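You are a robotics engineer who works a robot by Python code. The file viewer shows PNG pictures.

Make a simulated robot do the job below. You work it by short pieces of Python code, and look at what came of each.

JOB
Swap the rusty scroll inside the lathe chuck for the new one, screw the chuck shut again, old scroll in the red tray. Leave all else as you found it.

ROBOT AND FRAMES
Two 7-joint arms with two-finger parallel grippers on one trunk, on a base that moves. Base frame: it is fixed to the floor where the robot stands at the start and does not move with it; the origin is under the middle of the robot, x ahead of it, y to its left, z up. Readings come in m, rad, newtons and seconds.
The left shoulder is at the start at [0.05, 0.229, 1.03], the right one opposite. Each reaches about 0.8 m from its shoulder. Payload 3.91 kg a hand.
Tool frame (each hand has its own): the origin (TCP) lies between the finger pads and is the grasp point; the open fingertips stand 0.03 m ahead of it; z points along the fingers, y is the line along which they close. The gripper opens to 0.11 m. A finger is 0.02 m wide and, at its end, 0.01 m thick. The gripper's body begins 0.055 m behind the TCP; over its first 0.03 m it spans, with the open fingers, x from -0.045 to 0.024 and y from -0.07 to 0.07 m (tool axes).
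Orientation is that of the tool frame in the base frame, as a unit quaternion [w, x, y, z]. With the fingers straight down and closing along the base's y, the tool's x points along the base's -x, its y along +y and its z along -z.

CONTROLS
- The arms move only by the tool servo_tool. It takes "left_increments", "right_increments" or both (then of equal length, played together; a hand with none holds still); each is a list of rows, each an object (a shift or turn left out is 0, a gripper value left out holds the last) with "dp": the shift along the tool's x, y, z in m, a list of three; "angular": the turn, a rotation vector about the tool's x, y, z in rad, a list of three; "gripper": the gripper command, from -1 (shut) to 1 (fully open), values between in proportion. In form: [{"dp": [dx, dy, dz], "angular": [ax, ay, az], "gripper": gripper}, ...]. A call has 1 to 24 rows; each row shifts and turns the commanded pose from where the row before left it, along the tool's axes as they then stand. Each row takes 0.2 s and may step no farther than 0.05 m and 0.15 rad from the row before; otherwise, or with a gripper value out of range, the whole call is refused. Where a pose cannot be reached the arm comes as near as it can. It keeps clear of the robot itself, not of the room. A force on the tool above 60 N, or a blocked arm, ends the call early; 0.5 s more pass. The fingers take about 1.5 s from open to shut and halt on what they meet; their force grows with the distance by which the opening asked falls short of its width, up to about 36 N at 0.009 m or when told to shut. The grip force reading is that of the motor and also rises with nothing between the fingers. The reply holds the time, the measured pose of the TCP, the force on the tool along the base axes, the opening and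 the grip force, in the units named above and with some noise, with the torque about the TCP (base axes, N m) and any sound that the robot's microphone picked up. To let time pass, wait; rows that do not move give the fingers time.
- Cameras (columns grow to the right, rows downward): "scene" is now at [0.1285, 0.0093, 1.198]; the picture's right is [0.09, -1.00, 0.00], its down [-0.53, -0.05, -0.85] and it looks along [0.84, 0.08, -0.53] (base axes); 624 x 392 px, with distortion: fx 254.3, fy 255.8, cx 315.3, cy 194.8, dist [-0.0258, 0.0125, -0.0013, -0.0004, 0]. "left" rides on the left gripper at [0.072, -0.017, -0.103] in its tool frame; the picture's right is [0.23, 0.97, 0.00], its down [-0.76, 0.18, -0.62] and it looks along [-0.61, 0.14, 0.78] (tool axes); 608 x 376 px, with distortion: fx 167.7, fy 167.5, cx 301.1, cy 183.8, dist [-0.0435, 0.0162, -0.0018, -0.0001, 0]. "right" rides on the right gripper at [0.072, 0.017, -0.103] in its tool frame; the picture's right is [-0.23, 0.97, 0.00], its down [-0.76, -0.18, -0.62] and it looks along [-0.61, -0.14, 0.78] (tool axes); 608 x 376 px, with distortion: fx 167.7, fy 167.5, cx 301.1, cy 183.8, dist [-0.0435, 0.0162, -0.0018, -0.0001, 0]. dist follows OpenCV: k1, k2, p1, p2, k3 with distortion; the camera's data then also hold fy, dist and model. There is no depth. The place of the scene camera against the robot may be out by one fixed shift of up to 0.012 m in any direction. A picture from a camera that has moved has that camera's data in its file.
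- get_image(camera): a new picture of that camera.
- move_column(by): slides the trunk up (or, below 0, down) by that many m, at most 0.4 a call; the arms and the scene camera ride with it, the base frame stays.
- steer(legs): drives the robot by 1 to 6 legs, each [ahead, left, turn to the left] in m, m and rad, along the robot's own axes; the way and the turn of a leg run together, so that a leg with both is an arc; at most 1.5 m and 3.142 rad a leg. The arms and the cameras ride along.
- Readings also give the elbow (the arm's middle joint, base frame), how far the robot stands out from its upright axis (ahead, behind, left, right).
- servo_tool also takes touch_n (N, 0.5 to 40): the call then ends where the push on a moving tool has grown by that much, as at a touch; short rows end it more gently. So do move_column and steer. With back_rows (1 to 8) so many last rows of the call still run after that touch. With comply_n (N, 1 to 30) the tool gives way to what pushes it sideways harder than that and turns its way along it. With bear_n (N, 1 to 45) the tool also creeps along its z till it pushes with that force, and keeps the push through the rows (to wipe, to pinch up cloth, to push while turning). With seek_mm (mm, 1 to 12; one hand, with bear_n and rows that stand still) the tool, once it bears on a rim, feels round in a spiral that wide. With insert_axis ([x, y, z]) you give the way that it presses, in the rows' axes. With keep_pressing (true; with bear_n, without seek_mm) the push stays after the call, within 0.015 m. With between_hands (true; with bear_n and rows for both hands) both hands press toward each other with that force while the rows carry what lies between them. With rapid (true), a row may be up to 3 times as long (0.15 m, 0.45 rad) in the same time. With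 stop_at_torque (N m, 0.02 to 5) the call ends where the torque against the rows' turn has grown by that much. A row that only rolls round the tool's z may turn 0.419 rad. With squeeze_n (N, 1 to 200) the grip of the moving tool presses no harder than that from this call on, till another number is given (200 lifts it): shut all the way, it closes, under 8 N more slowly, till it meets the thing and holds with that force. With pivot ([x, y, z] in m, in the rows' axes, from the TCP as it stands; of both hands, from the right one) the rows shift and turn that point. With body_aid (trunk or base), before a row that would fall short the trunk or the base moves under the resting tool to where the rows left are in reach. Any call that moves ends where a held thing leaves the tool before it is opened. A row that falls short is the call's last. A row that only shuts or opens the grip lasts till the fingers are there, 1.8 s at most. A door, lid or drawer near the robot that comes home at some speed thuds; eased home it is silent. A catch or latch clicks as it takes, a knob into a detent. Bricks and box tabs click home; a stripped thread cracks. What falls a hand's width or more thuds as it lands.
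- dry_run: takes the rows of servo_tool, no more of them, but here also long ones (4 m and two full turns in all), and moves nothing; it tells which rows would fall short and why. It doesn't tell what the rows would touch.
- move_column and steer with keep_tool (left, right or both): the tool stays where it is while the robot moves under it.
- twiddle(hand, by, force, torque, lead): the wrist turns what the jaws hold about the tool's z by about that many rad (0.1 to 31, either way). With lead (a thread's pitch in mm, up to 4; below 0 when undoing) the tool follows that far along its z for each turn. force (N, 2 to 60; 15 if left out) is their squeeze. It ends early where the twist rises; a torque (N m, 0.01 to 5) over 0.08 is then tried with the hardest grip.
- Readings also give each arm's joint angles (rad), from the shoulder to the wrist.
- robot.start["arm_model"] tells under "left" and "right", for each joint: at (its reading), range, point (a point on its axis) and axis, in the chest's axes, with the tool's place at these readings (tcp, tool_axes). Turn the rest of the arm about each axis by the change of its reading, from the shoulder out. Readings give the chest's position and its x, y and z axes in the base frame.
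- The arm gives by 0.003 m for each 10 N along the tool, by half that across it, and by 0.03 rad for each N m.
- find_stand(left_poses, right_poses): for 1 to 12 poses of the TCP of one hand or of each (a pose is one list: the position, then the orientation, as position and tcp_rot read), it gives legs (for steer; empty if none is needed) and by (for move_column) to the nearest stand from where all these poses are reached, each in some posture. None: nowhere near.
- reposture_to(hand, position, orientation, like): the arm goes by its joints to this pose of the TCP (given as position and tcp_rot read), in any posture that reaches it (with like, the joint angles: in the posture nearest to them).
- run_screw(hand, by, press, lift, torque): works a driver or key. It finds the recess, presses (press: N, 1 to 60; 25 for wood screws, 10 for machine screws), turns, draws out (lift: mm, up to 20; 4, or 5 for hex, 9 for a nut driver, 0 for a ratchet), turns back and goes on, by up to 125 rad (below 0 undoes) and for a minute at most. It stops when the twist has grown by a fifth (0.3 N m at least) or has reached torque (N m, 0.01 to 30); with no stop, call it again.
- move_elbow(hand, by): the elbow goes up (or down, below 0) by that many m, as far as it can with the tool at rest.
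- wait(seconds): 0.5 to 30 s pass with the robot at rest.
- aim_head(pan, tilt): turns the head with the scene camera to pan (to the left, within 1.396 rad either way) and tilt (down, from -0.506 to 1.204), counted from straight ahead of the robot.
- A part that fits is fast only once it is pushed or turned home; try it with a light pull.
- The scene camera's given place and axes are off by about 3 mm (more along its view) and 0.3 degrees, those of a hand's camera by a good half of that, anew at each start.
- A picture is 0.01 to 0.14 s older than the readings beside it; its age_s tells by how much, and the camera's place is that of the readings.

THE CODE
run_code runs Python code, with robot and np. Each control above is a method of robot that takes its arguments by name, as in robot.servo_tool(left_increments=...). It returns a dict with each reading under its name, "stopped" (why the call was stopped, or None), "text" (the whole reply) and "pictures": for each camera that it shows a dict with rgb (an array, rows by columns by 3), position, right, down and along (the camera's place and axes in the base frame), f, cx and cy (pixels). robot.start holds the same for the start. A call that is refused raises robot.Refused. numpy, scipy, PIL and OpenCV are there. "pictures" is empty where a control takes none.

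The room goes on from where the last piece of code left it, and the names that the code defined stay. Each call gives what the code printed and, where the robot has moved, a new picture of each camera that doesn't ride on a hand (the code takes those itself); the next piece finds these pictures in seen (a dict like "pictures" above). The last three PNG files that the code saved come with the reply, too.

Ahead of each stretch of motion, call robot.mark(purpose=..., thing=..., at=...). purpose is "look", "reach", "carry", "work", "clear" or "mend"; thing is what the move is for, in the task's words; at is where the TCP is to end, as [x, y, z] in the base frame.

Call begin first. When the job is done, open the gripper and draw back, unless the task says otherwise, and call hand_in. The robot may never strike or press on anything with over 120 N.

Request:
begin()

```text
The code runs in /workdir/runs/start0.
t: 0.0
left_position: [0.4565, 0.2084, 1.0416]
left_tcp_rot: [0.0, 0.0, 1.0, 0.0]
left_wrist_force: [0.9, 0.7, 0.0]
left_moment: [-0.03, 0.02, -0.03]
left_finger_gap: 0.1103
left_grasp_force: 0.0
left_joint angles: [1.833, 0.723, -1.292, 1.6, 1.803, -2.011, 0.958]
left_elbow: [0.2861, 0.418, 1.0978]
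right_position: [0.3374, -0.1037, 1.0704]
right_tcp_rot: [0.0, 0.0, 1.0, -0.001]
right_wrist_force: [0.0, -0.3, 0.4]
right_moment: [0.02, 0.04, 0.01]
right_finger_gap: 0.1102
right_grasp_force: 0.1
right_joint angles: [1.885, 0.529, -1.14, 1.895, -1.082, 2.011, -1.602]
right_elbow: [0.3095, -0.372, 1.1269]
trunk travel left (down, up): [-0.25, 0.253]
robot x, y, heading: [0.0007, 0.0029, -0.0]
stands out: [0.504, 0.295, 0.489, 0.437]
chest position: [0.0013, 0.0014, 1.0304]
chest axes: [[1.0, 0.0, 0.0], [0.0, 1.0, 0.0], [0.0, 0.0, 1.0]]
head pan, tilt: [0.093, 0.562]
at 0 s; pictures: scene
```

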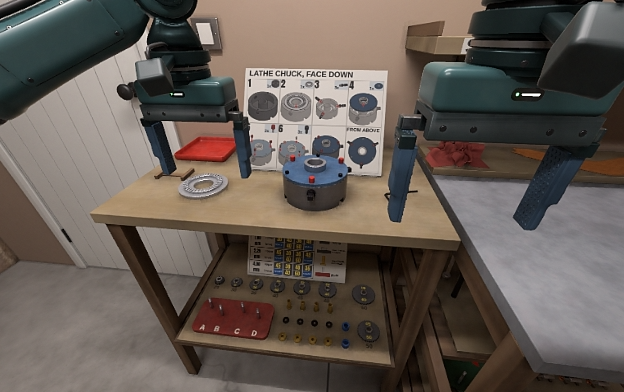

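```python
from PIL import Image
import cv2
print(robot.start.keys())
print(robot.start['text'])
print(robot.start['arm_model'])
def save(pic,name,scale=2,box=None):
    im=Image.fromarray(pic['rgb'])
    if box: im=im.crop(box)
    im=im.resize((int(im.width*scale),int(im.height*scale)),Image.LANCZOS); im.save(name)
r=robot.get_image(camera='scene'); P0=r['pictures']['scene']
print({k:v for k,v in P0.items() if k!='rgb'})
save(P0,'s.png',5,(140,55,440,250))
for c in ['left','right']:
    r=robot.get_image(camera=c); save(r['pictures'][c],c+'.png',2.5)
    print({k:v for k,v in r['pictures'][c].items() if k!='rgb'})
```

```text
dict_keys(['stopped', 'text', 't', 'left_position', 'left_tcp_rot', 'left_wrist_force', 'left_moment', 'left_finger_gap', 'left_grasp_force', 'left_joint angles', 'left_elbow', 'right_position', 'right_tcp_rot', 'right_wrist_force', 'right_moment', 'right_finger_gap', 'right_grasp_force', 'right_joint angles', 'right_elbow', 'trunk travel left (down, up)', 'robot x, y, heading', 'stands out', 'chest position', 'chest axes', 'head pan, tilt', 'pictures', 'arm_model'])
t: 0.0
left_position: [0.4565, 0.2084, 1.0416]
left_tcp_rot: [0.0, 0.0, 1.0, 0.0]
left_wrist_force: [0.9, 0.7, 0.0]
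left_moment: [-0.03, 0.02, -0.03]
left_finger_gap: 0.1103
left_grasp_force: 0.0
left_joint angles: [1.833, 0.723, -1.292, 1.6, 1.803, -2.011, 0.958]
left_elbow: [0.2861, 0.418, 1.0978]
right_position: [0.3374, -0.1037, 1.0704]
right_tcp_rot: [0.0, 0.0, 1.0, -0.001]
right_wrist_force: [0.0, -0.3, 0.4]
right_moment: [0.02, 0.04, 0.01]
right_finger_gap: 0.1102
right_grasp_force: 0.1
right_joint angles: [1.885, 0.529, -1.14, 1.895, -1.082, 2.011, -1.602]
right_elbow: [0.3095, -0.372, 1.1269]
trunk travel left (down, up): [-0.25, 0.253]
robot x, y, heading: [0.0007, 0.0029, -0.0]
stands out: [0.504, 0.295, 0.489, 0.437]
chest position: [0.0013, 0.0014, 1.0304]
chest axes: [[1.0, 0.0, 0.0], [0.0, 1.0, 0.0], [0.0, 0.0, 1.0]]
head pan, tilt: [0.093, 0.562]
{'left': {'at': [1.83329, 0.72204, -1.29102, 1.60029, 1.8031, -2.0101, 0.95853], 'range': [[-1.15192, 2.96706], [-0.40143, 2.56563], [-2.56563, 2.56563], [0.03491, 2.51327], [-2.86234, 2.86234], [-2.00713, 2.00713], [-3.00197, 3.00197]], 'point': [[0.05, 0.1646, 0.0], [0.05, 0.229, 0.0], [0.1174, 0.2905, 0.0181], [0.2855, 0.4195, 0.069], [0.3502, 0.3612, 0.114], [0.4564, 0.2102, 0.2009], [0.4563, 0.2101, 0.1459]], 'axis': [[0.0, -1.0, 0.0], [-0.2596, 0.0, 0.9657], [-0.7247, -0.661, -0.1948], [0.4258, -0.2073, -0.8808], [-0.5202, 0.7403, -0.4257], [-0.8185, -0.5746, 0.001], [0.0005, 0.001, 1.0]], 'slides': [False, False, False, False, False, False, False], 'tcp': [0.4563, 0.21, 0.0109], 'tool_axes': [[-1.0, 0.0003, 0.0005], [0.0003, 1.0, -0.001], [-0.0005, -0.001, -1.0]]}, 'right': {'at': [1.88461, 0.52953, -1.14005, 1.89613, -1.0821, 2.00992, -1.60274], 'range': [[-1.15192, 2.96706], [-0.40143, 2.56563], [-2.56563, 2.56563], [0.03491, 2.51327], [-2.86234, 2.86234], [-2.00713, 2.00713], [-3.00197, 3.00197]], 'point': [[0.05, -0.1646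, 0.0], [0.05, -0.229, 0.0], [0.1263, -0.276, 0.0248], [0.3106, -0.3699, 0.0933], [0.331, -0.2877, 0.1427], [0.3369, -0.1031, 0.2294], [0.3369, -0.1031, 0.1744]], 'axis': [[0.0, -1.0, 0.0], [0.3086, 0.0, -0.9512], [0.8209, -0.5052, 0.2663], [-0.4811, -0.3603, 0.7992], [0.0292, 0.9045, 0.4254], [-0.9995, 0.0322, 0.0003], [-0.0003, 0.0003, -1.0]], 'slides': [False, False, False, False, False, False, False], 'tcp': [0.3369, -0.1031, 0.0394], 'tool_axes': [[-1.0, 0.0003, 0.0003], [0.0003, 1.0, 0.0003], [-0.0003, 0.0003, -1.0]]}}
{'position': array([0.1285, 0.0093, 1.198 ]), 'right': array([ 0.093 , -0.9957,  0.    ]), 'down': array([-0.5311, -0.0496, -0.8458]), 'along': array([ 0.8422,  0.0787, -0.5335]), 'f': 254.3, 'cx': 315.3, 'cy': 194.8, 'fy': 255.8, 'dist': array([-0.0258,  0.0125, -0.0013, -0.0004,  0.    ]), 'model': 'radial', 'age_s': 0.095}
{'position': array([0.385 , 0.1939, 1.1438]), 'right': array([-2.255e-01,  9.742e-01, -5.000e-04]), 'down': array([0.7632, 0.177 , 0.6214]), 'along': array([ 0.6055,  0.1398, -0.7835]), 'f': 167.7, 'cx': 301.1, 'cy': 183.8, 'fy': 167.5, 'dist': array([-0.0435,  0.0162, -0.0018, -0.0001,  0.    ]), 'model': 'radial', 'age_s': 0.071}
{'position': array([ 0.2651, -0.0873,  1.1742]), 'right': array([0.2266, 0.974 , 0.002 ]), 'down': array([ 0.7619, -0.1786,  0.6225]), 'along': array([ 0.6067, -0.1394, -0.7826]), 'f': 167.7, 'cx': 301.1, 'cy': 183.8, 'fy': 167.5, 'dist': array([-0.0435,  0.0162, -0.0018, -0.0001,  0.    ]), 'model': 'radial', 'age_s': 0.07}
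at 0 s; pictures: s.png, left.png, right.png
```

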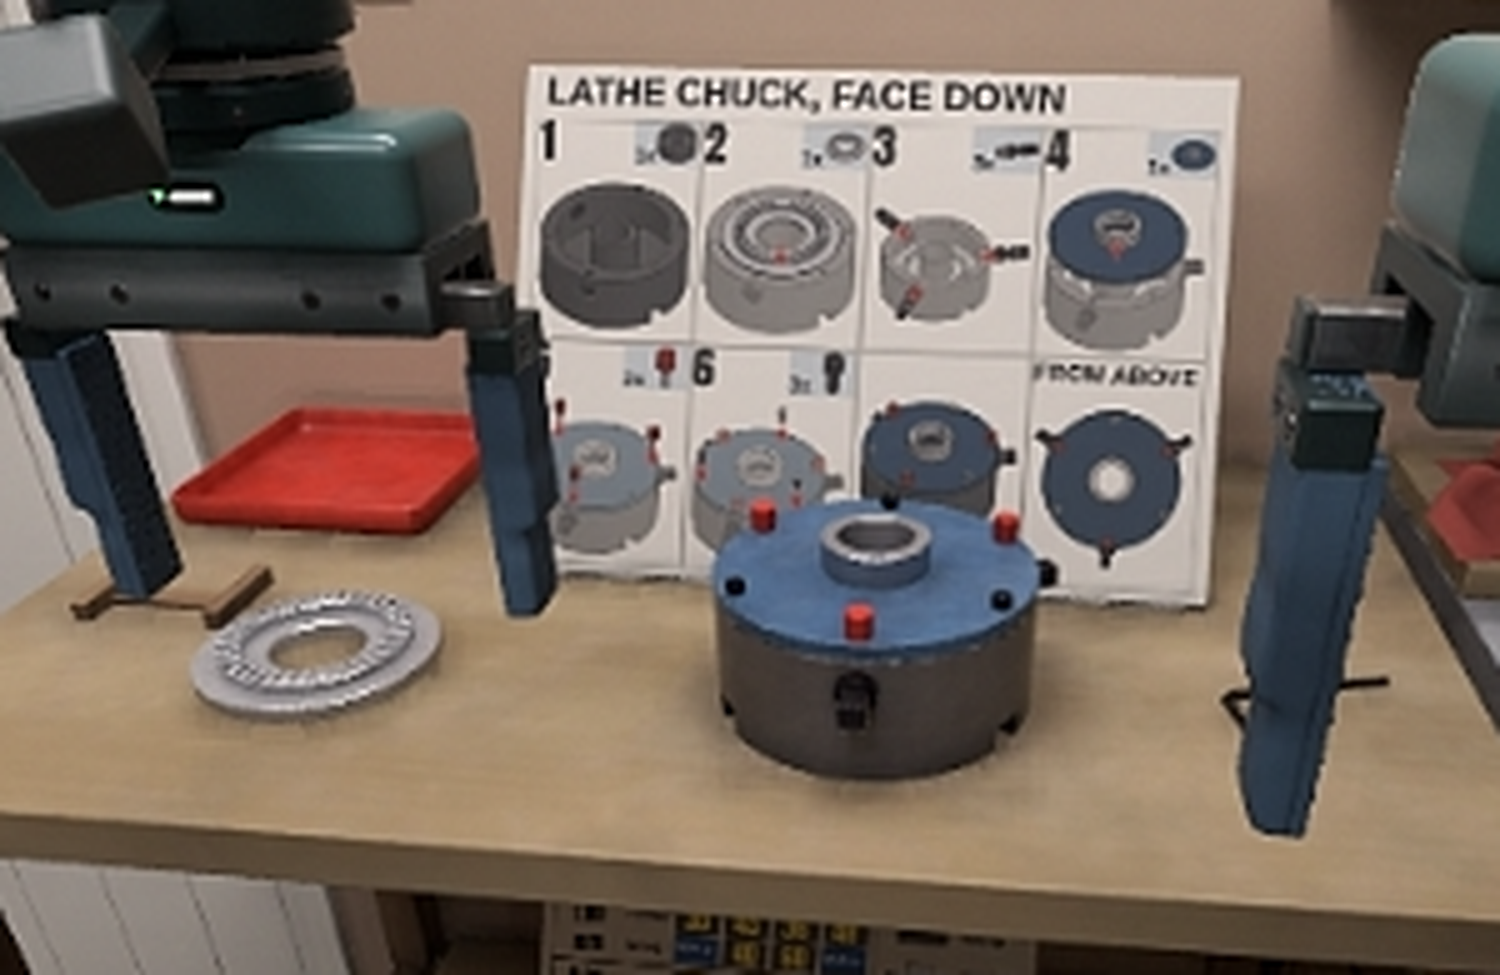

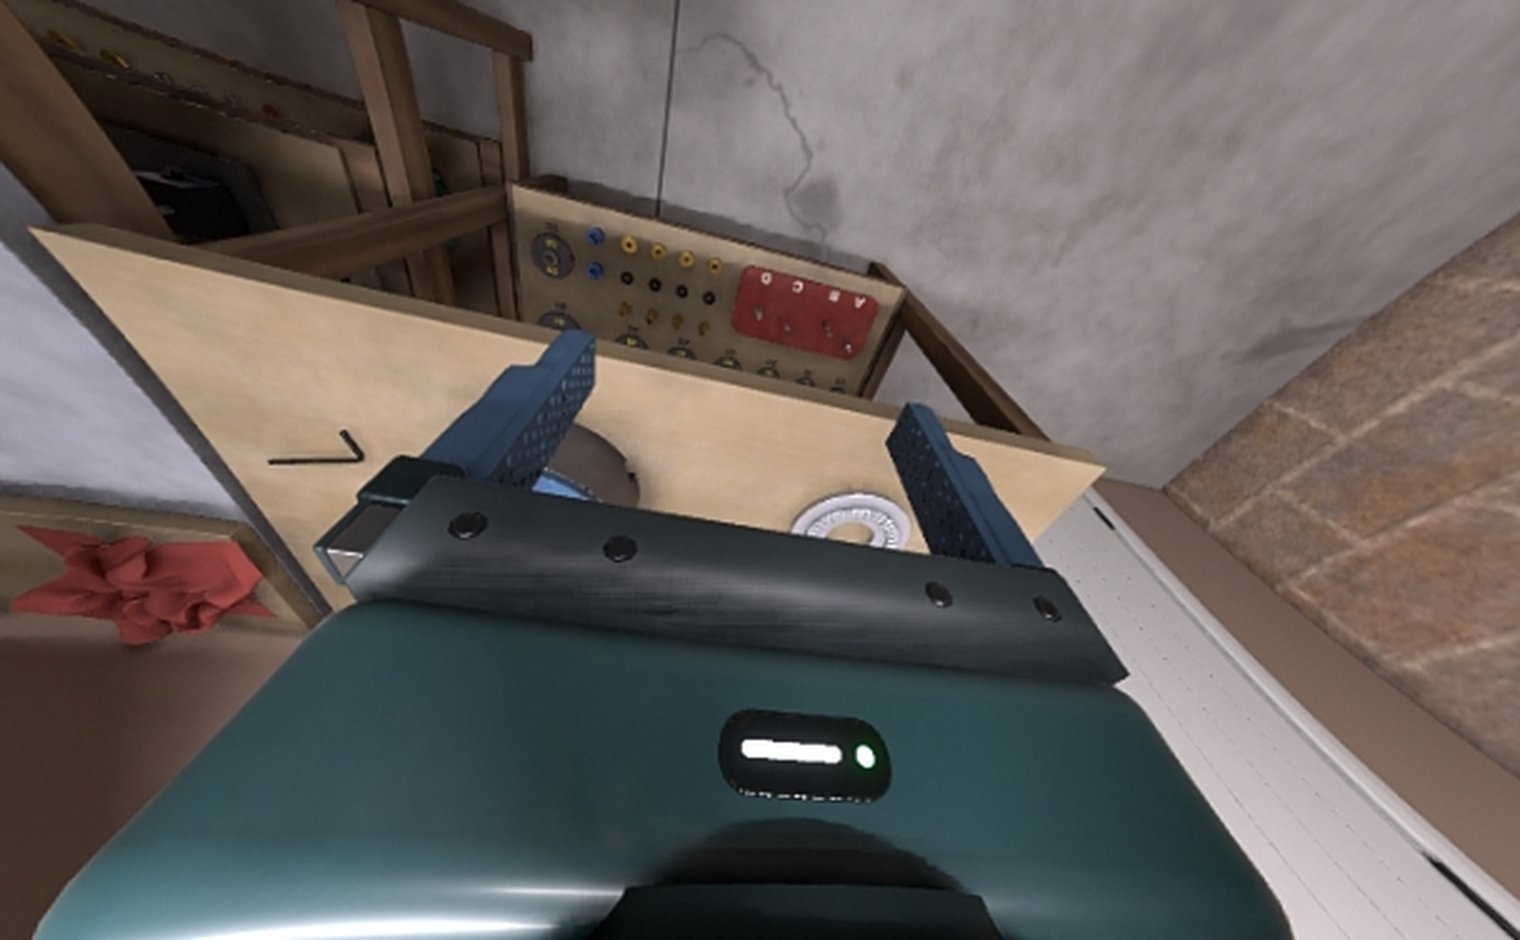

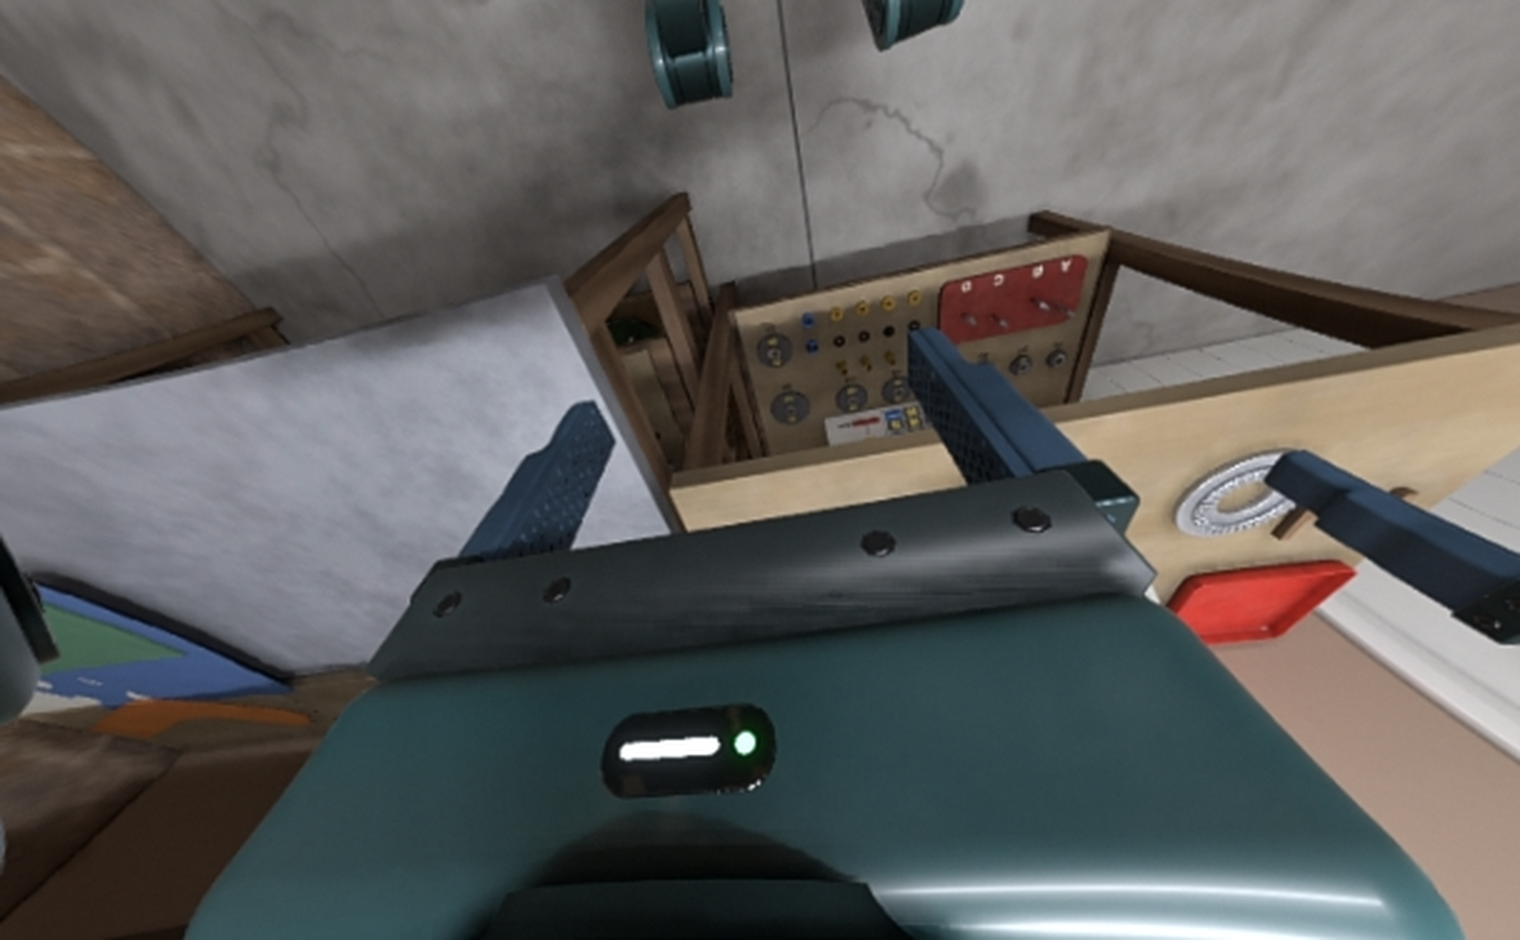

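```python
def avg(cam,n=8):
    ps=[robot.get_image(camera=cam)['pictures'][cam] for _ in range(n)]
    p=dict(ps[-1]); p['rgb']=np.clip(np.mean([q['rgb'].astype(float) for q in ps],0)+.5,0,255).astype(np.uint8)
    for k in ['position','right','down','along']: p[k]=np.mean([q[k] for q in ps],0)
    return p
S0=avg('scene',12); L0=avg('left',6); R0=avg('right',6)
save(S0,'a.png',10,(240,62,395,180))
save(S0,'b.png',12,(270,140,430,225))
save(S0,'c.png',12,(140,125,260,210))
```

```text
at 0 s; pictures: a.png, b.png, c.png
```

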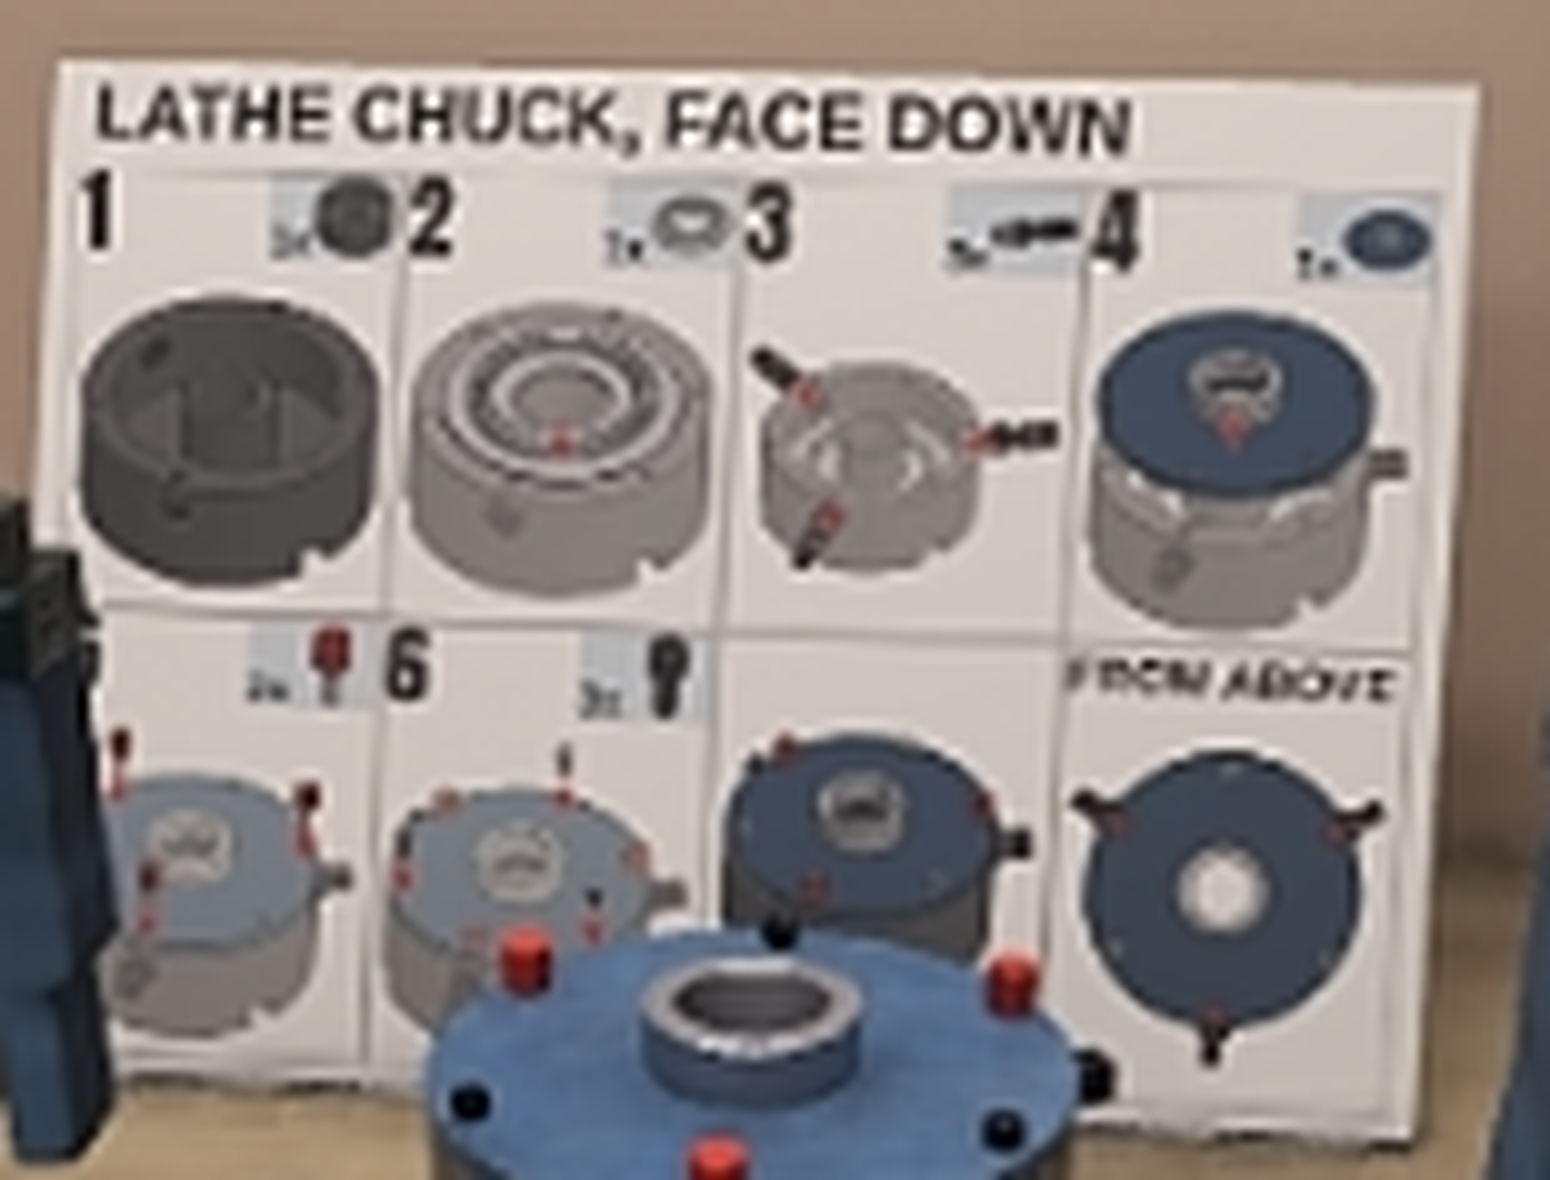

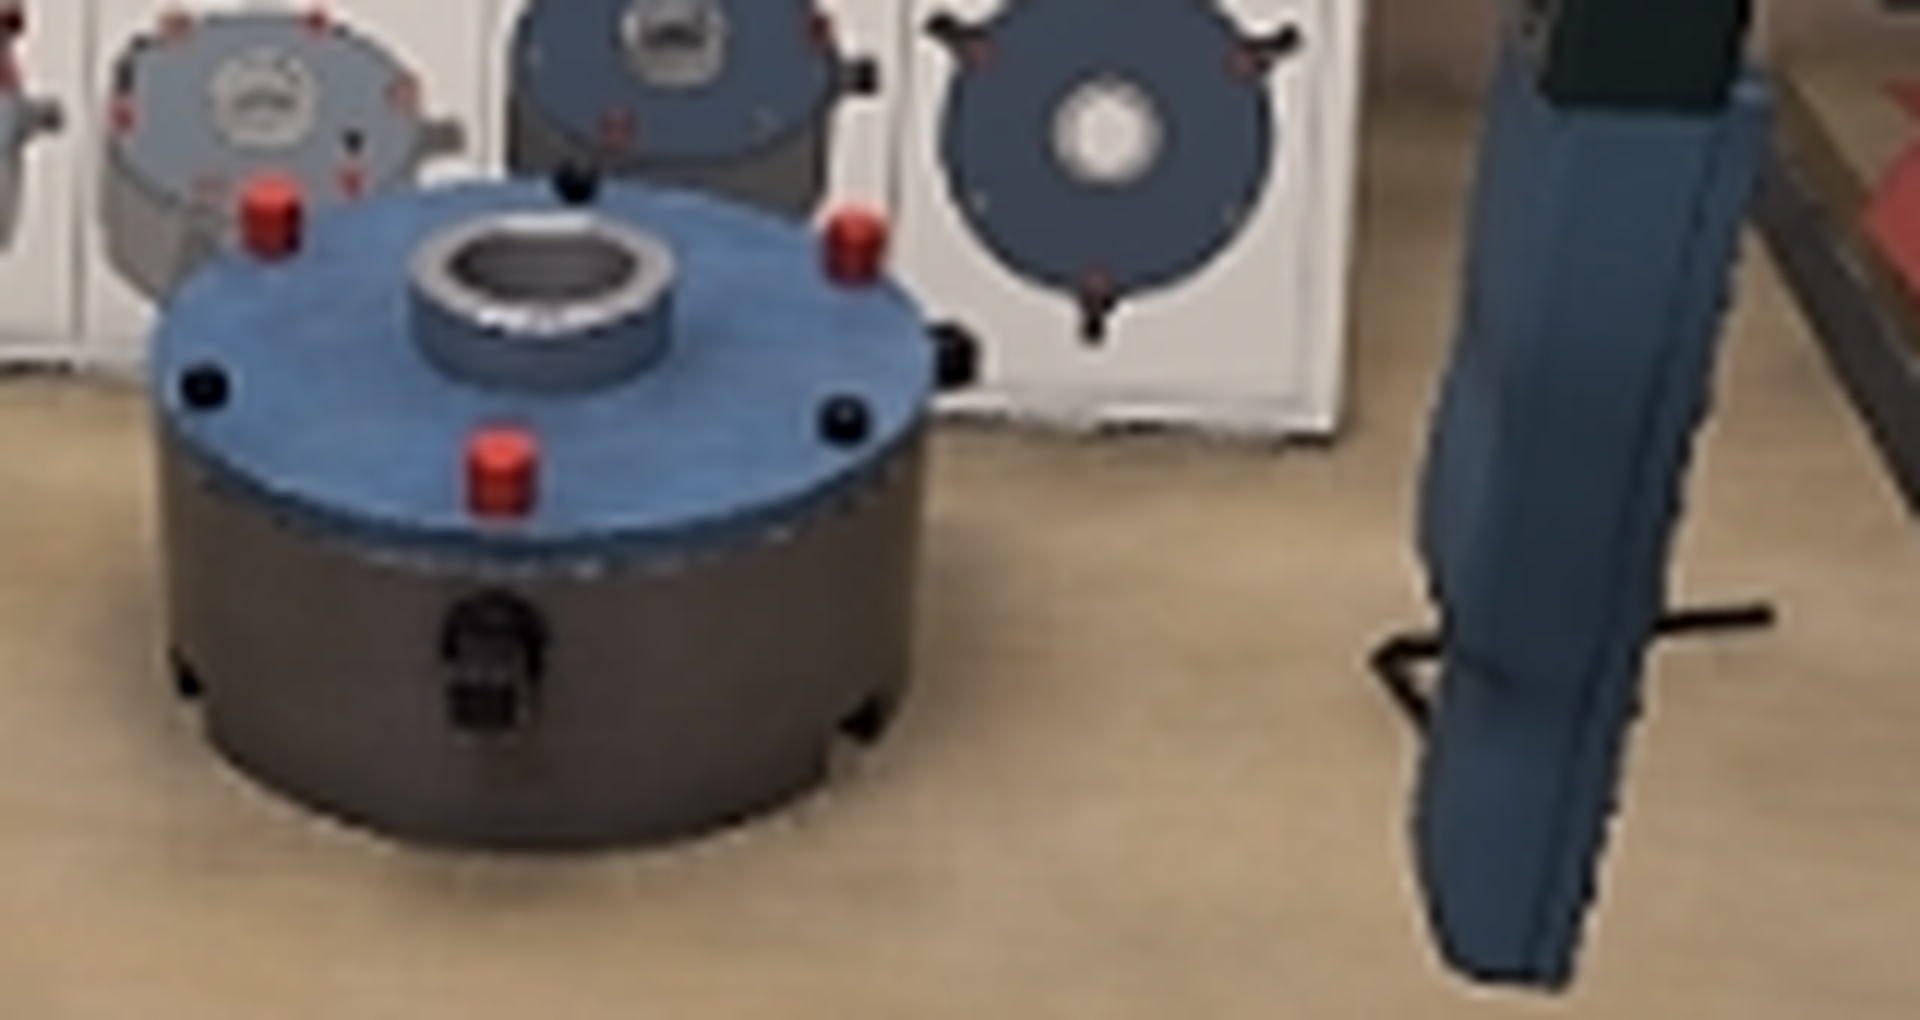

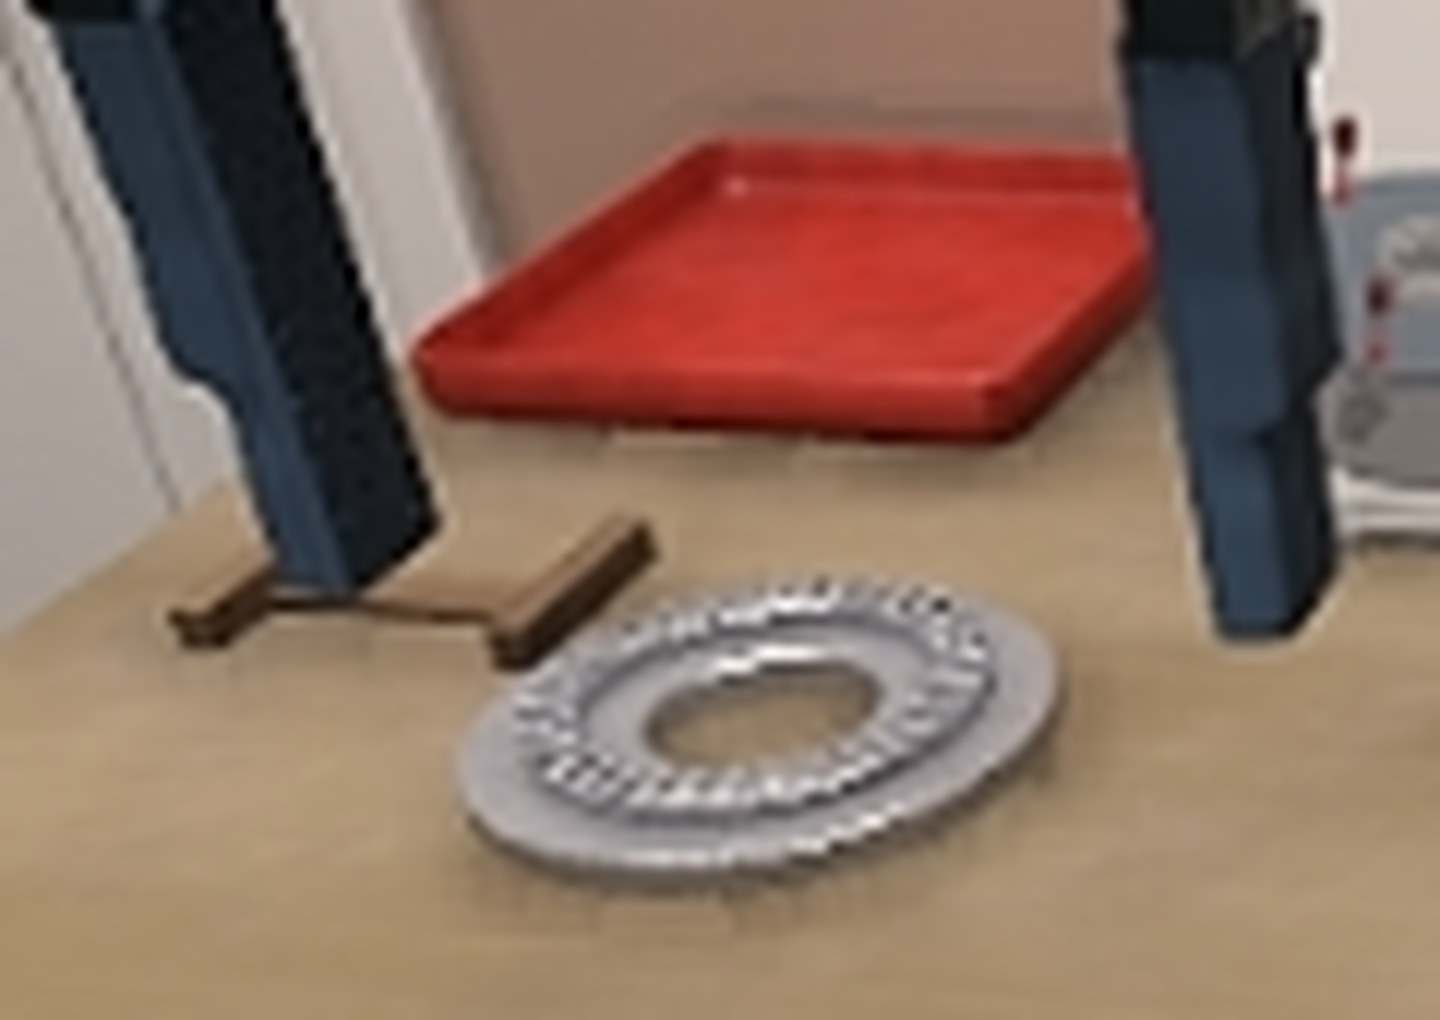

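```python
from scipy.spatial.transform import Rotation as Rot
from scipy.optimize import least_squares
np.set_printoptions(precision=4,suppress=True,linewidth=160)
def Kd(p): return np.array([[p['f'],0,p['cx']],[0,p['fy'],p['cy']],[0,0,1.]]),np.array(p['dist'],float)
def Rc(p):
    M=np.array([p['right'],p['down'],p['along']]).T
    u,s,vt=np.linalg.svd(M); return u@vt
def ray(p,uv):
    K,d=Kd(p)
    n=cv2.undistortPointsIter(np.array([[uv]],float),K,d,None,None,(cv2.TERM_CRITERIA_COUNT,50,0))[0,0]
    v=Rc(p)@np.array([n[0],n[1],1.]); return np.array(p['position']),v/np.linalg.norm(v)
def onz(p,uv,z):
    o,v=ray(p,uv); return o+v*(z-o[2])/v[2]
def proj(p,X):
    X=np.atleast_2d(np.array(X,float)); K,d=Kd(p)
    Xc=(X-p['position'])@Rc(p)
    return cv2.projectPoints(Xc,np.zeros(3),np.zeros(3),K,d)[0][:,0]
def tri(obs):
    A=np.zeros((3,3));b=np.zeros(3)
    for p,uv in obs:
        o,v=ray(p,uv);M=np.eye(3)-np.outer(v,v);A+=M;b+=M@o
    X=np.linalg.solve(A,b)
    return X,[np.round(proj(p,X)[0]-uv,2) for p,uv in obs]
def cp(box,s,x,y): return (box[0]+(x+.5)/s-.5, box[1]+(y+.5)/s-.5)
f=lambda x,y:cp((0,0),2.5,x,y)
print('right front corner',tri([(S0,(459,239)),(L0,f(30,229)),(R0,f(671,487))]))
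print('left front corner',tri([(S0,(90,213)),(L0,f(1106,468))]))
print('key tip long',tri([(S0,cp((270,140),12,1775,612)),(L0,f(268,462))]))
print('key bend',tri([(S0,cp((270,140),12,1378,655)),(L0,f(360,459))]))
print('scroll',tri([(S0,cp((140,125),12,765,720)),(R0,f(1243,494))]))
save(L0,'a.png',8,(90,150,280,230))
save(R0,'b.png',8,(450,165,608,270))
save(L0,'c.png',10,(300,170,400,230))
```

```text
right front corner (array([ 0.5431, -0.2448,  0.8404]), [array([-2.31,  1.95]), array([-3.87, -0.5 ]), array([-0.75,  1.19])])
left front corner (array([0.5468, 0.5692, 0.8515]), [array([1.05, 0.31]), array([1.06, 0.22])])
key tip long (array([ 0.7328, -0.2092,  0.8405]), [array([-0.59,  1.3 ]), array([-1.56,  1.21])])
key bend (array([ 0.7052, -0.1174,  0.8421]), [array([-0.51,  1.04]), array([-1.1 ,  0.97])])
scroll (array([0.6777, 0.3569, 0.8606]), [array([0.46, 1.22]), array([1.33, 1.  ])])
at 0 s; pictures: a.png, b.png, c.png
```

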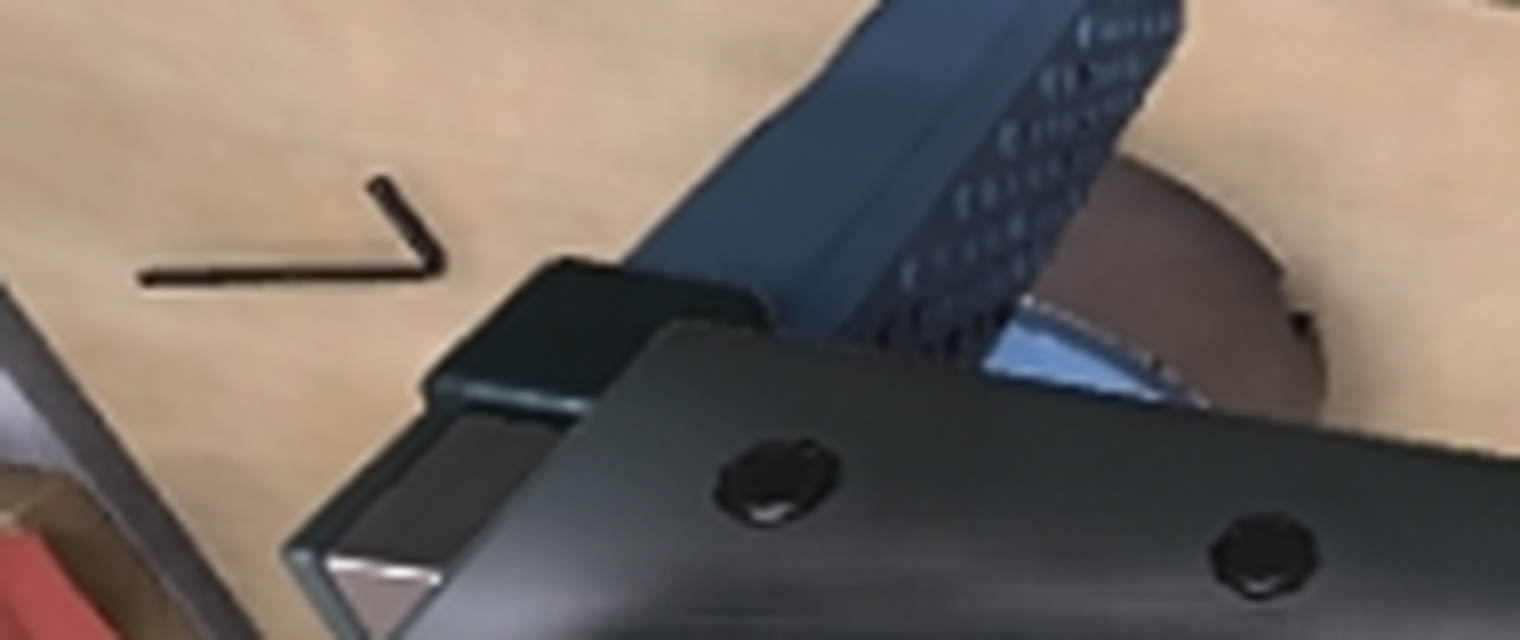

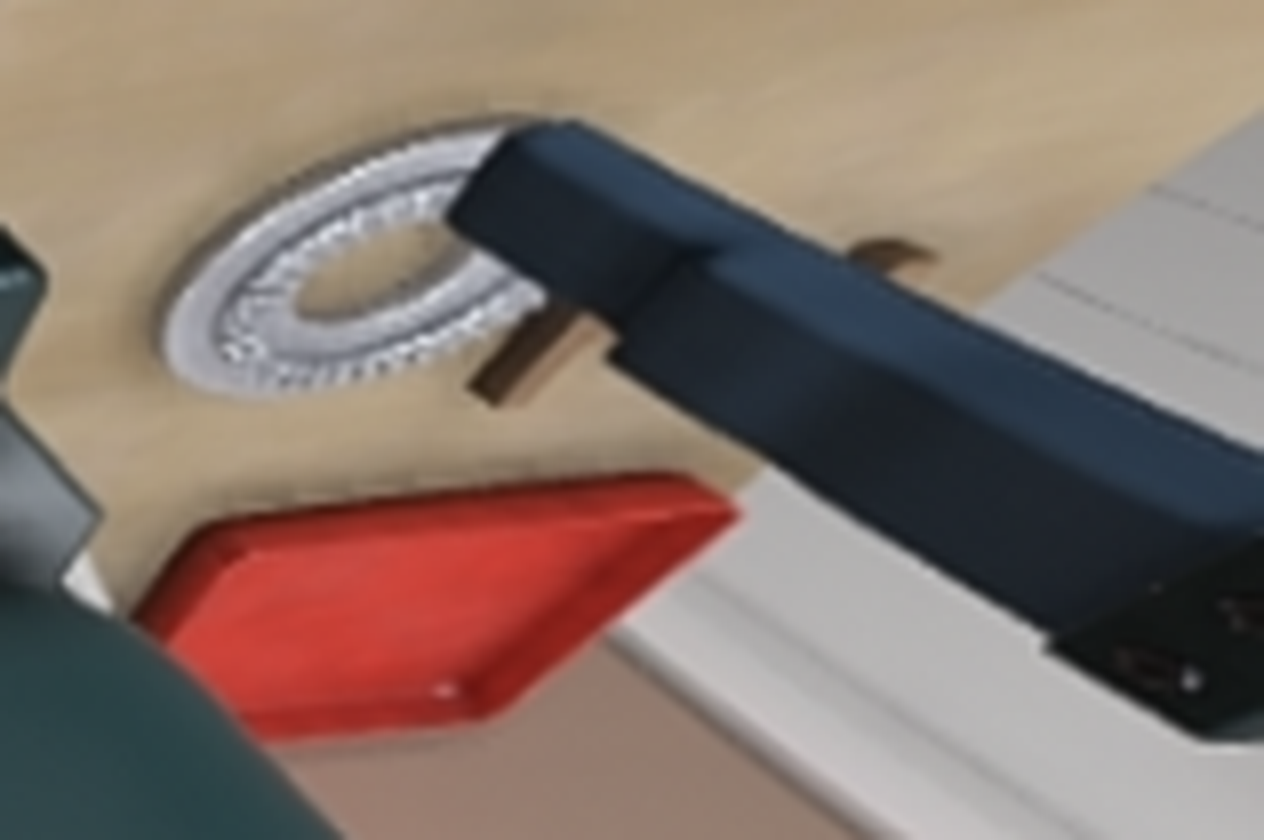

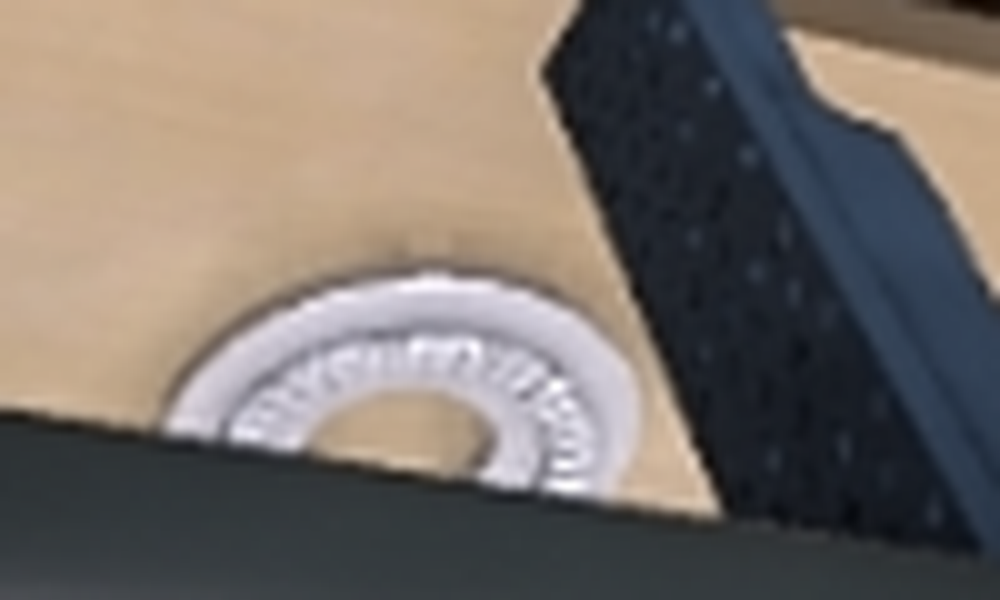

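```python
zt=0.845
g=lambda x,y:cp((270,140),12,x,y)
h=lambda x,y:cp((140,125),12,x,y)
def circ(p,pts,z):
    X=np.array([onz(p,u,z)[:2] for u in pts])
    s=least_squares(lambda c:np.linalg.norm(X-c[:2],axis=1)-c[2],[*X.mean(0),0.05]); return s.x,np.abs(s.fun).max()
print('base',circ(S0,[g(210,722),g(300,790),g(420,838),g(540,852),g(680,832),g(800,778)],zt))
for z in [0.90,0.91,0.92,0.93]:
    print(z,'cover',circ(S0,[g(152,360),g(200,265),g(400,192),g(650,185),g(800,235),g(935,360),g(850,475),g(540,538),g(300,495),g(190,430)],z),
      [onz(S0,g(*u),z) for u in [(205,395),(843,428),(577,192)]])
print('scroll',circ(S0,[h(457,775),h(540,848),h(700,868),h(900,815),h(1060,680),h(1000,597),h(560,668)],zt+0.012))
print('hole',circ(S0,[h(645,730),h(700,678),h(800,660),h(883,695),h(830,750),h(730,770)],zt+0.012))
print('rest',[onz(S0,h(*u),zt) for u in [(185,648),(220,648),(500,668),(535,668),(660,552)]])
print('tray',[onz(S0,h(*u),zt) for u in [(440,415),(1020,440)]],[onz(S0,h(*u),zt+.02) for u in [(410,355),(1000,392),(720,140)]])
print('sheet',[onz(S0,u,zt) for u in [(381,176),(251,169.5)]])
print('key',[onz(L0,cp((90,150),8,*u),zt+.002) for u in [(140,279),(440,268),(374,180)]])
```

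```text
base (array([0.6901, 0.0645, 0.0731]), np.float64(0.0017769440803115932))
0.9 cover (array([0.7309, 0.0673, 0.086 ]), np.float64(0.004136263454716793)) [array([0.6978, 0.1359, 0.9   ]), array([0.6955, 0.0007, 0.9   ]), array([0.8111, 0.0663, 0.9   ])]
0.91 cover (array([0.7107, 0.0653, 0.0831]), np.float64(0.00399746266863589)) [array([0.6787, 0.1317, 0.91  ]), array([0.6765, 0.001 , 0.91  ]), array([0.7882, 0.0644, 0.91  ])]
0.92 cover (array([0.6904, 0.0634, 0.0802]), np.float64(0.0038586618817241514)) [array([0.6596, 0.1274, 0.92  ]), array([0.6575, 0.0013, 0.92  ]), array([0.7653, 0.0625, 0.92  ])]
0.93 cover (array([0.6702, 0.0614, 0.0773]), np.float64(0.0037198610961304557)) [array([0.6405, 0.1232, 0.93  ]), array([0.6385, 0.0016, 0.93  ]), array([0.7424, 0.0605, 0.93  ])]
scroll (array([0.6929, 0.3647, 0.0634]), np.float64(0.0025333960366375405))
hole (array([0.6927, 0.3664, 0.0255]), np.float64(0.000980370850409848))
rest [array([0.7296, 0.535 , 0.845 ]), array([0.7304, 0.5264, 0.845 ]), array([0.7273, 0.4527, 0.845 ]), array([0.7281, 0.4442, 0.845 ]), array([0.7893, 0.4443, 0.845 ])]
tray [array([0.8643, 0.548 , 0.845 ]), array([0.8632, 0.3784, 0.845 ])] [array([0.8596, 0.5479, 0.865 ]), array([0.8503, 0.3748, 0.865 ]), array([1.0338, 0.545 , 0.865 ])]
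sheet [array([ 0.8066, -0.1221,  0.845 ]), array([0.8123, 0.2727, 0.845 ])]
key [array([ 0.72  , -0.1947,  0.847 ]), array([ 0.6949, -0.1065,  0.847 ]), array([ 0.665 , -0.1137,  0.847 ])]
at 0 s; pictures: none, as the robot has not moved
```

```python
print('wheels',[onz(R0,f(*u),0.06) for u in [(700,105),(920,35)]])
print('grey corner',tri([(S0,(531,364)),(R0,f(553,277))]))
print('grey leg foot',onz(R0,f(688,195),0),onz(L0,f(530,45),0))
print('bench leg feet',onz(S0,(192,374),0),onz(R0,f(1040,213),0),onz(L0,f(878,265),0),onz(R0,f(728,285),0))
print('shelf',tri([(S0,(177,338)),(R0,f(1110,233)),(L0,f(903,290))]),tri([(S0,(391,366)),(R0,f(735,312)),(L0,f(513,185))]))
q=[0,0,1,0]
print(robot.find_stand(left_poses=[[0.94,0.46,0.89]+q],right_poses=None)['text'] if False else '')
for lp,rp in [([[0.94,0.46,0.89]+q],[]),([[0.69,0.36,0.88]+q,[0.76,0.06,0.96]+q,[0.70,-0.14,0.875]+q],[[0.76,0.06,1.02]+q,[0.66,0.13,1.02]+q]),
   ([[0.94,0.46,0.89]+q,[0.69,0.36,0.88]+q,[0.76,0.06,0.96]+q,[0.76,-0.07,0.92]+q],[[0.76,0.06,1.02]+q,[0.66,0.13,1.02]+q])]:
    try:
        kw={'left_poses':lp}
        if rp: kw['right_poses']=rp
        print(robot.find_stand(**kw))
    except Exception as e: print(e)
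```

```text
wheels [array([ 0.1961, -0.1816,  0.06  ]), array([0.1925, 0.2583, 0.06  ])]
grey corner (array([ 0.3163, -0.2602,  0.8315]), [array([-0.6 , -0.22]), array([-0.33, -0.07])])
grey leg foot [ 0.3467 -0.2652  0.    ] [ 0.3479 -0.2693  0.    ]
bench leg feet [0.5704 0.5714 0.    ] [0.5756 0.5724 0.    ] [0.5749 0.5647 0.    ] [ 0.5712 -0.2266  0.    ]
shelf (array([0.5523, 0.5255, 0.3223]), [array([ 0.4 , -0.24]), array([ 0.08, -0.3 ]), array([0.13, 0.1 ])]) (array([ 0.5453, -0.1943,  0.299 ]), [array([-1.3 , -1.06]), array([-0.77, -0.61]), array([-0.17,  0.27])])

{'stopped': None, 'text': 'legs: [[0.225, 0.375, 0.0], [0.0, 0.0, -1.047]]\nby: 0.0', 'legs': [[0.225, 0.375, 0.0], [0.0, 0.0, -1.047]], 'by': 0.0, 'pictures': {}}
{'stopped': None, 'text': 'legs: None\nby: None', 'legs': None, 'by': None, 'pictures': {}}
{'stopped': None, 'text': 'legs: None\nby: None', 'legs': None, 'by': None, 'pictures': {}}
at 0 s; pictures: scene
```

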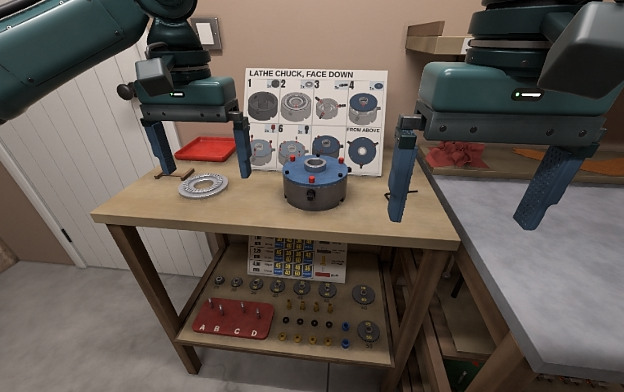

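```python
import time
AM=robot.start['arm_model']
def rodr(a,t):
    K=np.array([[0,-a[2],a[1]],[a[2],0,-a[0]],[-a[1],a[0],0]]); return np.eye(3)+np.sin(t)*K+(1-np.cos(t))*K@K
MD={}
for hnd in AM:
    m=AM[hnd]; ax=np.array(m['axis']);ax/=np.linalg.norm(ax,axis=1)[:,None]
    MD[hnd]=dict(at=np.array(m['at']),rng=np.array(m['range']),pt=np.array(m['point']),ax=ax,tcp=np.array(m['tcp']),T=np.array(m['tool_axes']).T)
def fk(hnd,q,jac=False):
    m=MD[hnd];R=np.eye(3);t=np.zeros(3);P=[];A=[]
    for i in range(7):
        P.append(R@m['pt'][i]+t);A.append(R@m['ax'][i])
        Ri=rodr(m['ax'][i],q[i]-m['at'][i]); t=t+R@(m['pt'][i]-Ri@m['pt'][i]); R=R@Ri
    p=R@m['tcp']+t;Rt=R@m['T']
    if jac:
        A=np.array(A);P=np.array(P);J=np.vstack([np.cross(A,p-P).T,A.T]);return p,Rt,J,P
    return p,Rt
def ik(hnd,p,R,q0,stand,it=80,cen=0.05):
    # stand=(x,y,heading,chest z)
    Rb=Rot.from_euler('z',stand[2]).as_matrix();p=Rb.T@(np.array(p)-[stand[0],stand[1],stand[3]]);R=Rb.T@R
    m=MD[hnd];q=np.array(q0,float);mid=m['rng'].mean(1);half=(m['rng'][:,1]-m['rng'][:,0])/2
    for k in range(it):
        pp,RR,J,P=fk(hnd,q,True)
        e=np.r_[p-pp,Rot.from_matrix(R@RR.T).as_rotvec()]
        W=np.diag([1,1,1,.25,.25,.25]);Jw=W@J
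        Ji=Jw.T@np.linalg.inv(Jw@Jw.T+2e-4*np.eye(6))
        dq=Ji@(W@e)+((np.eye(7)-Ji@Jw)@(-cen*((q-mid)/half)**5) if k<it-12 else 0)
        dq*=min(1,0.3/(np.abs(dq).max()+1e-9))
        q=np.clip(q+dq,m['rng'][:,0],m['rng'][:,1])
    pp,RR,J,P=fk(hnd,q,True)
    return q,np.linalg.norm(p-pp),np.linalg.norm(Rot.from_matrix(R@RR.T).as_rotvec()),Rb@P[3]+[stand[0],stand[1],stand[3]]
Rd=np.diag([-1.,1,-1])
def Rz(a): return Rot.from_euler('z',a,degrees=True).as_matrix()
def down(yaw): return Rz(yaw)@Rd
qL0=MD['left']['at'];qR0=MD['right']['at']
for st in [(0.23,0.06,0,1.03),(0.23,0.06,-0.14,1.03),(0.23,0.06,-0.14,1.13)]:
    print(st)
    for nm,hn,p,y in [('key','left',[0.712,-0.17,0.876],-74),('key','left',[0.712,-0.17,0.876],106),('scrB','right',[0.765,0.0625,1.02],0),('scrL','right',[0.66,0.127,1.02],0),('pinion BR','left',[0.765,-0.07,0.92],-60),('pinion BL','left',[0.765,0.19,0.92],60),('scroll','left',[0.69,0.365,0.88],0),('tray','left',[0.93,0.45,0.885],0)]:
        q,e,a,el=ik(hn,p,down(y),qL0 if hn=='left' else qR0,st); print(nm,y,q.round(2),round(e,4),round(a,3),el.round(2))
```

```text
(0.23, 0.06, 0, 1.03)
key -74 [ 1.64 -0.4  -1.5   0.21  1.56 -1.63 -0.36] 0.1913 0.319 [0.56 0.15 1.05]
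key 106 [ 1.64 -0.4  -1.51  0.47  1.58 -1.64  2.91] 0.1152 0.187 [0.56 0.15 1.05]
scrB 0 [ 1.95  0.02 -1.63  0.9  -1.23  1.77 -2.24] 0.0 0.0 [ 0.57 -0.16  1.15]
scrL 0 [ 2.04  0.01 -1.61  1.27 -1.11  1.67 -1.87] 0.0 0.0 [ 0.56 -0.15  1.17]
pinion BR -60 [ 1.71 -0.4  -1.48  0.36  1.59 -1.7  -0.23] 0.0324 0.055 [0.55 0.15 1.07]
pinion BL 60 [ 1.77  0.46 -1.63  1.35  1.74 -1.64  1.93] 0.0 0.0 [0.56 0.41 1.09]
scroll 0 [ 1.65  1.05 -1.54  1.76  1.63 -1.66  0.72] 0.0 0.0 [0.45 0.55 1.04]
tray 0 [ 1.64  0.26 -1.44  0.03  1.41 -1.58 -0.23] 0.0493 0.06 [0.58 0.35 1.05]
(0.23, 0.06, -0.14, 1.03)
key -74 [ 1.63 -0.4  -1.52  0.48  1.57 -1.63 -0.2 ] 0.0376 0.063 [0.57 0.1  1.05]
key 106 [ 1.64 -0.4  -1.55  0.48  1.61 -1.62  2.94] 0.038 0.064 [0.57 0.1  1.05]
scrB 0 [ 1.93 -0.26 -1.58  0.57 -1.29  1.81 -2.42] 0.0 0.0 [ 0.53 -0.11  1.13]
scrL 0 [ 2.04 -0.18 -1.59  1.1  -1.11  1.69 -1.99] 0.0 0.0 [ 0.52 -0.14  1.17]
pinion BR -60 [ 1.72 -0.12 -1.54  0.79  1.66 -1.68  0.01] 0.0 0.0 [0.6  0.18 1.07]
pinion BL 60 [ 1.79  0.69 -1.63  1.52  1.73 -1.65  2.02] 0.0 0.0 [0.58 0.43 1.08]
scroll 0 [ 1.59  1.28 -1.47  1.89  1.62 -1.69  0.75] 0.0 0.0 [0.46 0.55 1.03]
tray 0 [ 1.65  0.42 -1.4   0.03  1.36 -1.62 -0.25] 0.0266 0.033 [0.61 0.35 1.06]
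(0.23, 0.06, -0.14, 1.13)
key -74 [ 1.42 -0.4  -1.53  0.45  1.41 -1.5  -0.22] 0.0476 0.076 [0.56 0.1  1.09]
key 106 [ 1.42 -0.4  -1.53  0.45  1.41 -1.5   2.92] 0.0482 0.077 [0.56 0.1  1.09]
scrB 0 [ 1.76 -0.16 -1.61  0.83 -1.39  1.64 -2.29] 0.0 0.0 [ 0.55 -0.15  1.18]
scrL 0 [ 1.83 -0.14 -1.63  1.26 -1.29  1.56 -1.89] 0.0 0.0 [ 0.55 -0.15  1.21]
pinion BR -60 [ 1.52 -0.1  -1.55  0.84  1.51 -1.56  0.04] 0.0 0.0 [0.61 0.19 1.11]
pinion BL 60 [ 1.54  0.71 -1.58  1.56  1.55 -1.53  2.04] 0.0 0.0 [0.58 0.43 1.12]
scroll 0 [ 1.31  1.27 -1.46  1.88  1.46 -1.46  0.75] 0.0 0.0 [0.46 0.55 1.1 ]
tray 0 [ 1.47  0.42 -1.4   0.04  1.43 -1.46 -0.25] 0.0279 0.029 [0.61 0.35 1.1 ]
at 0 s; pictures: none, as the robot has not moved
```

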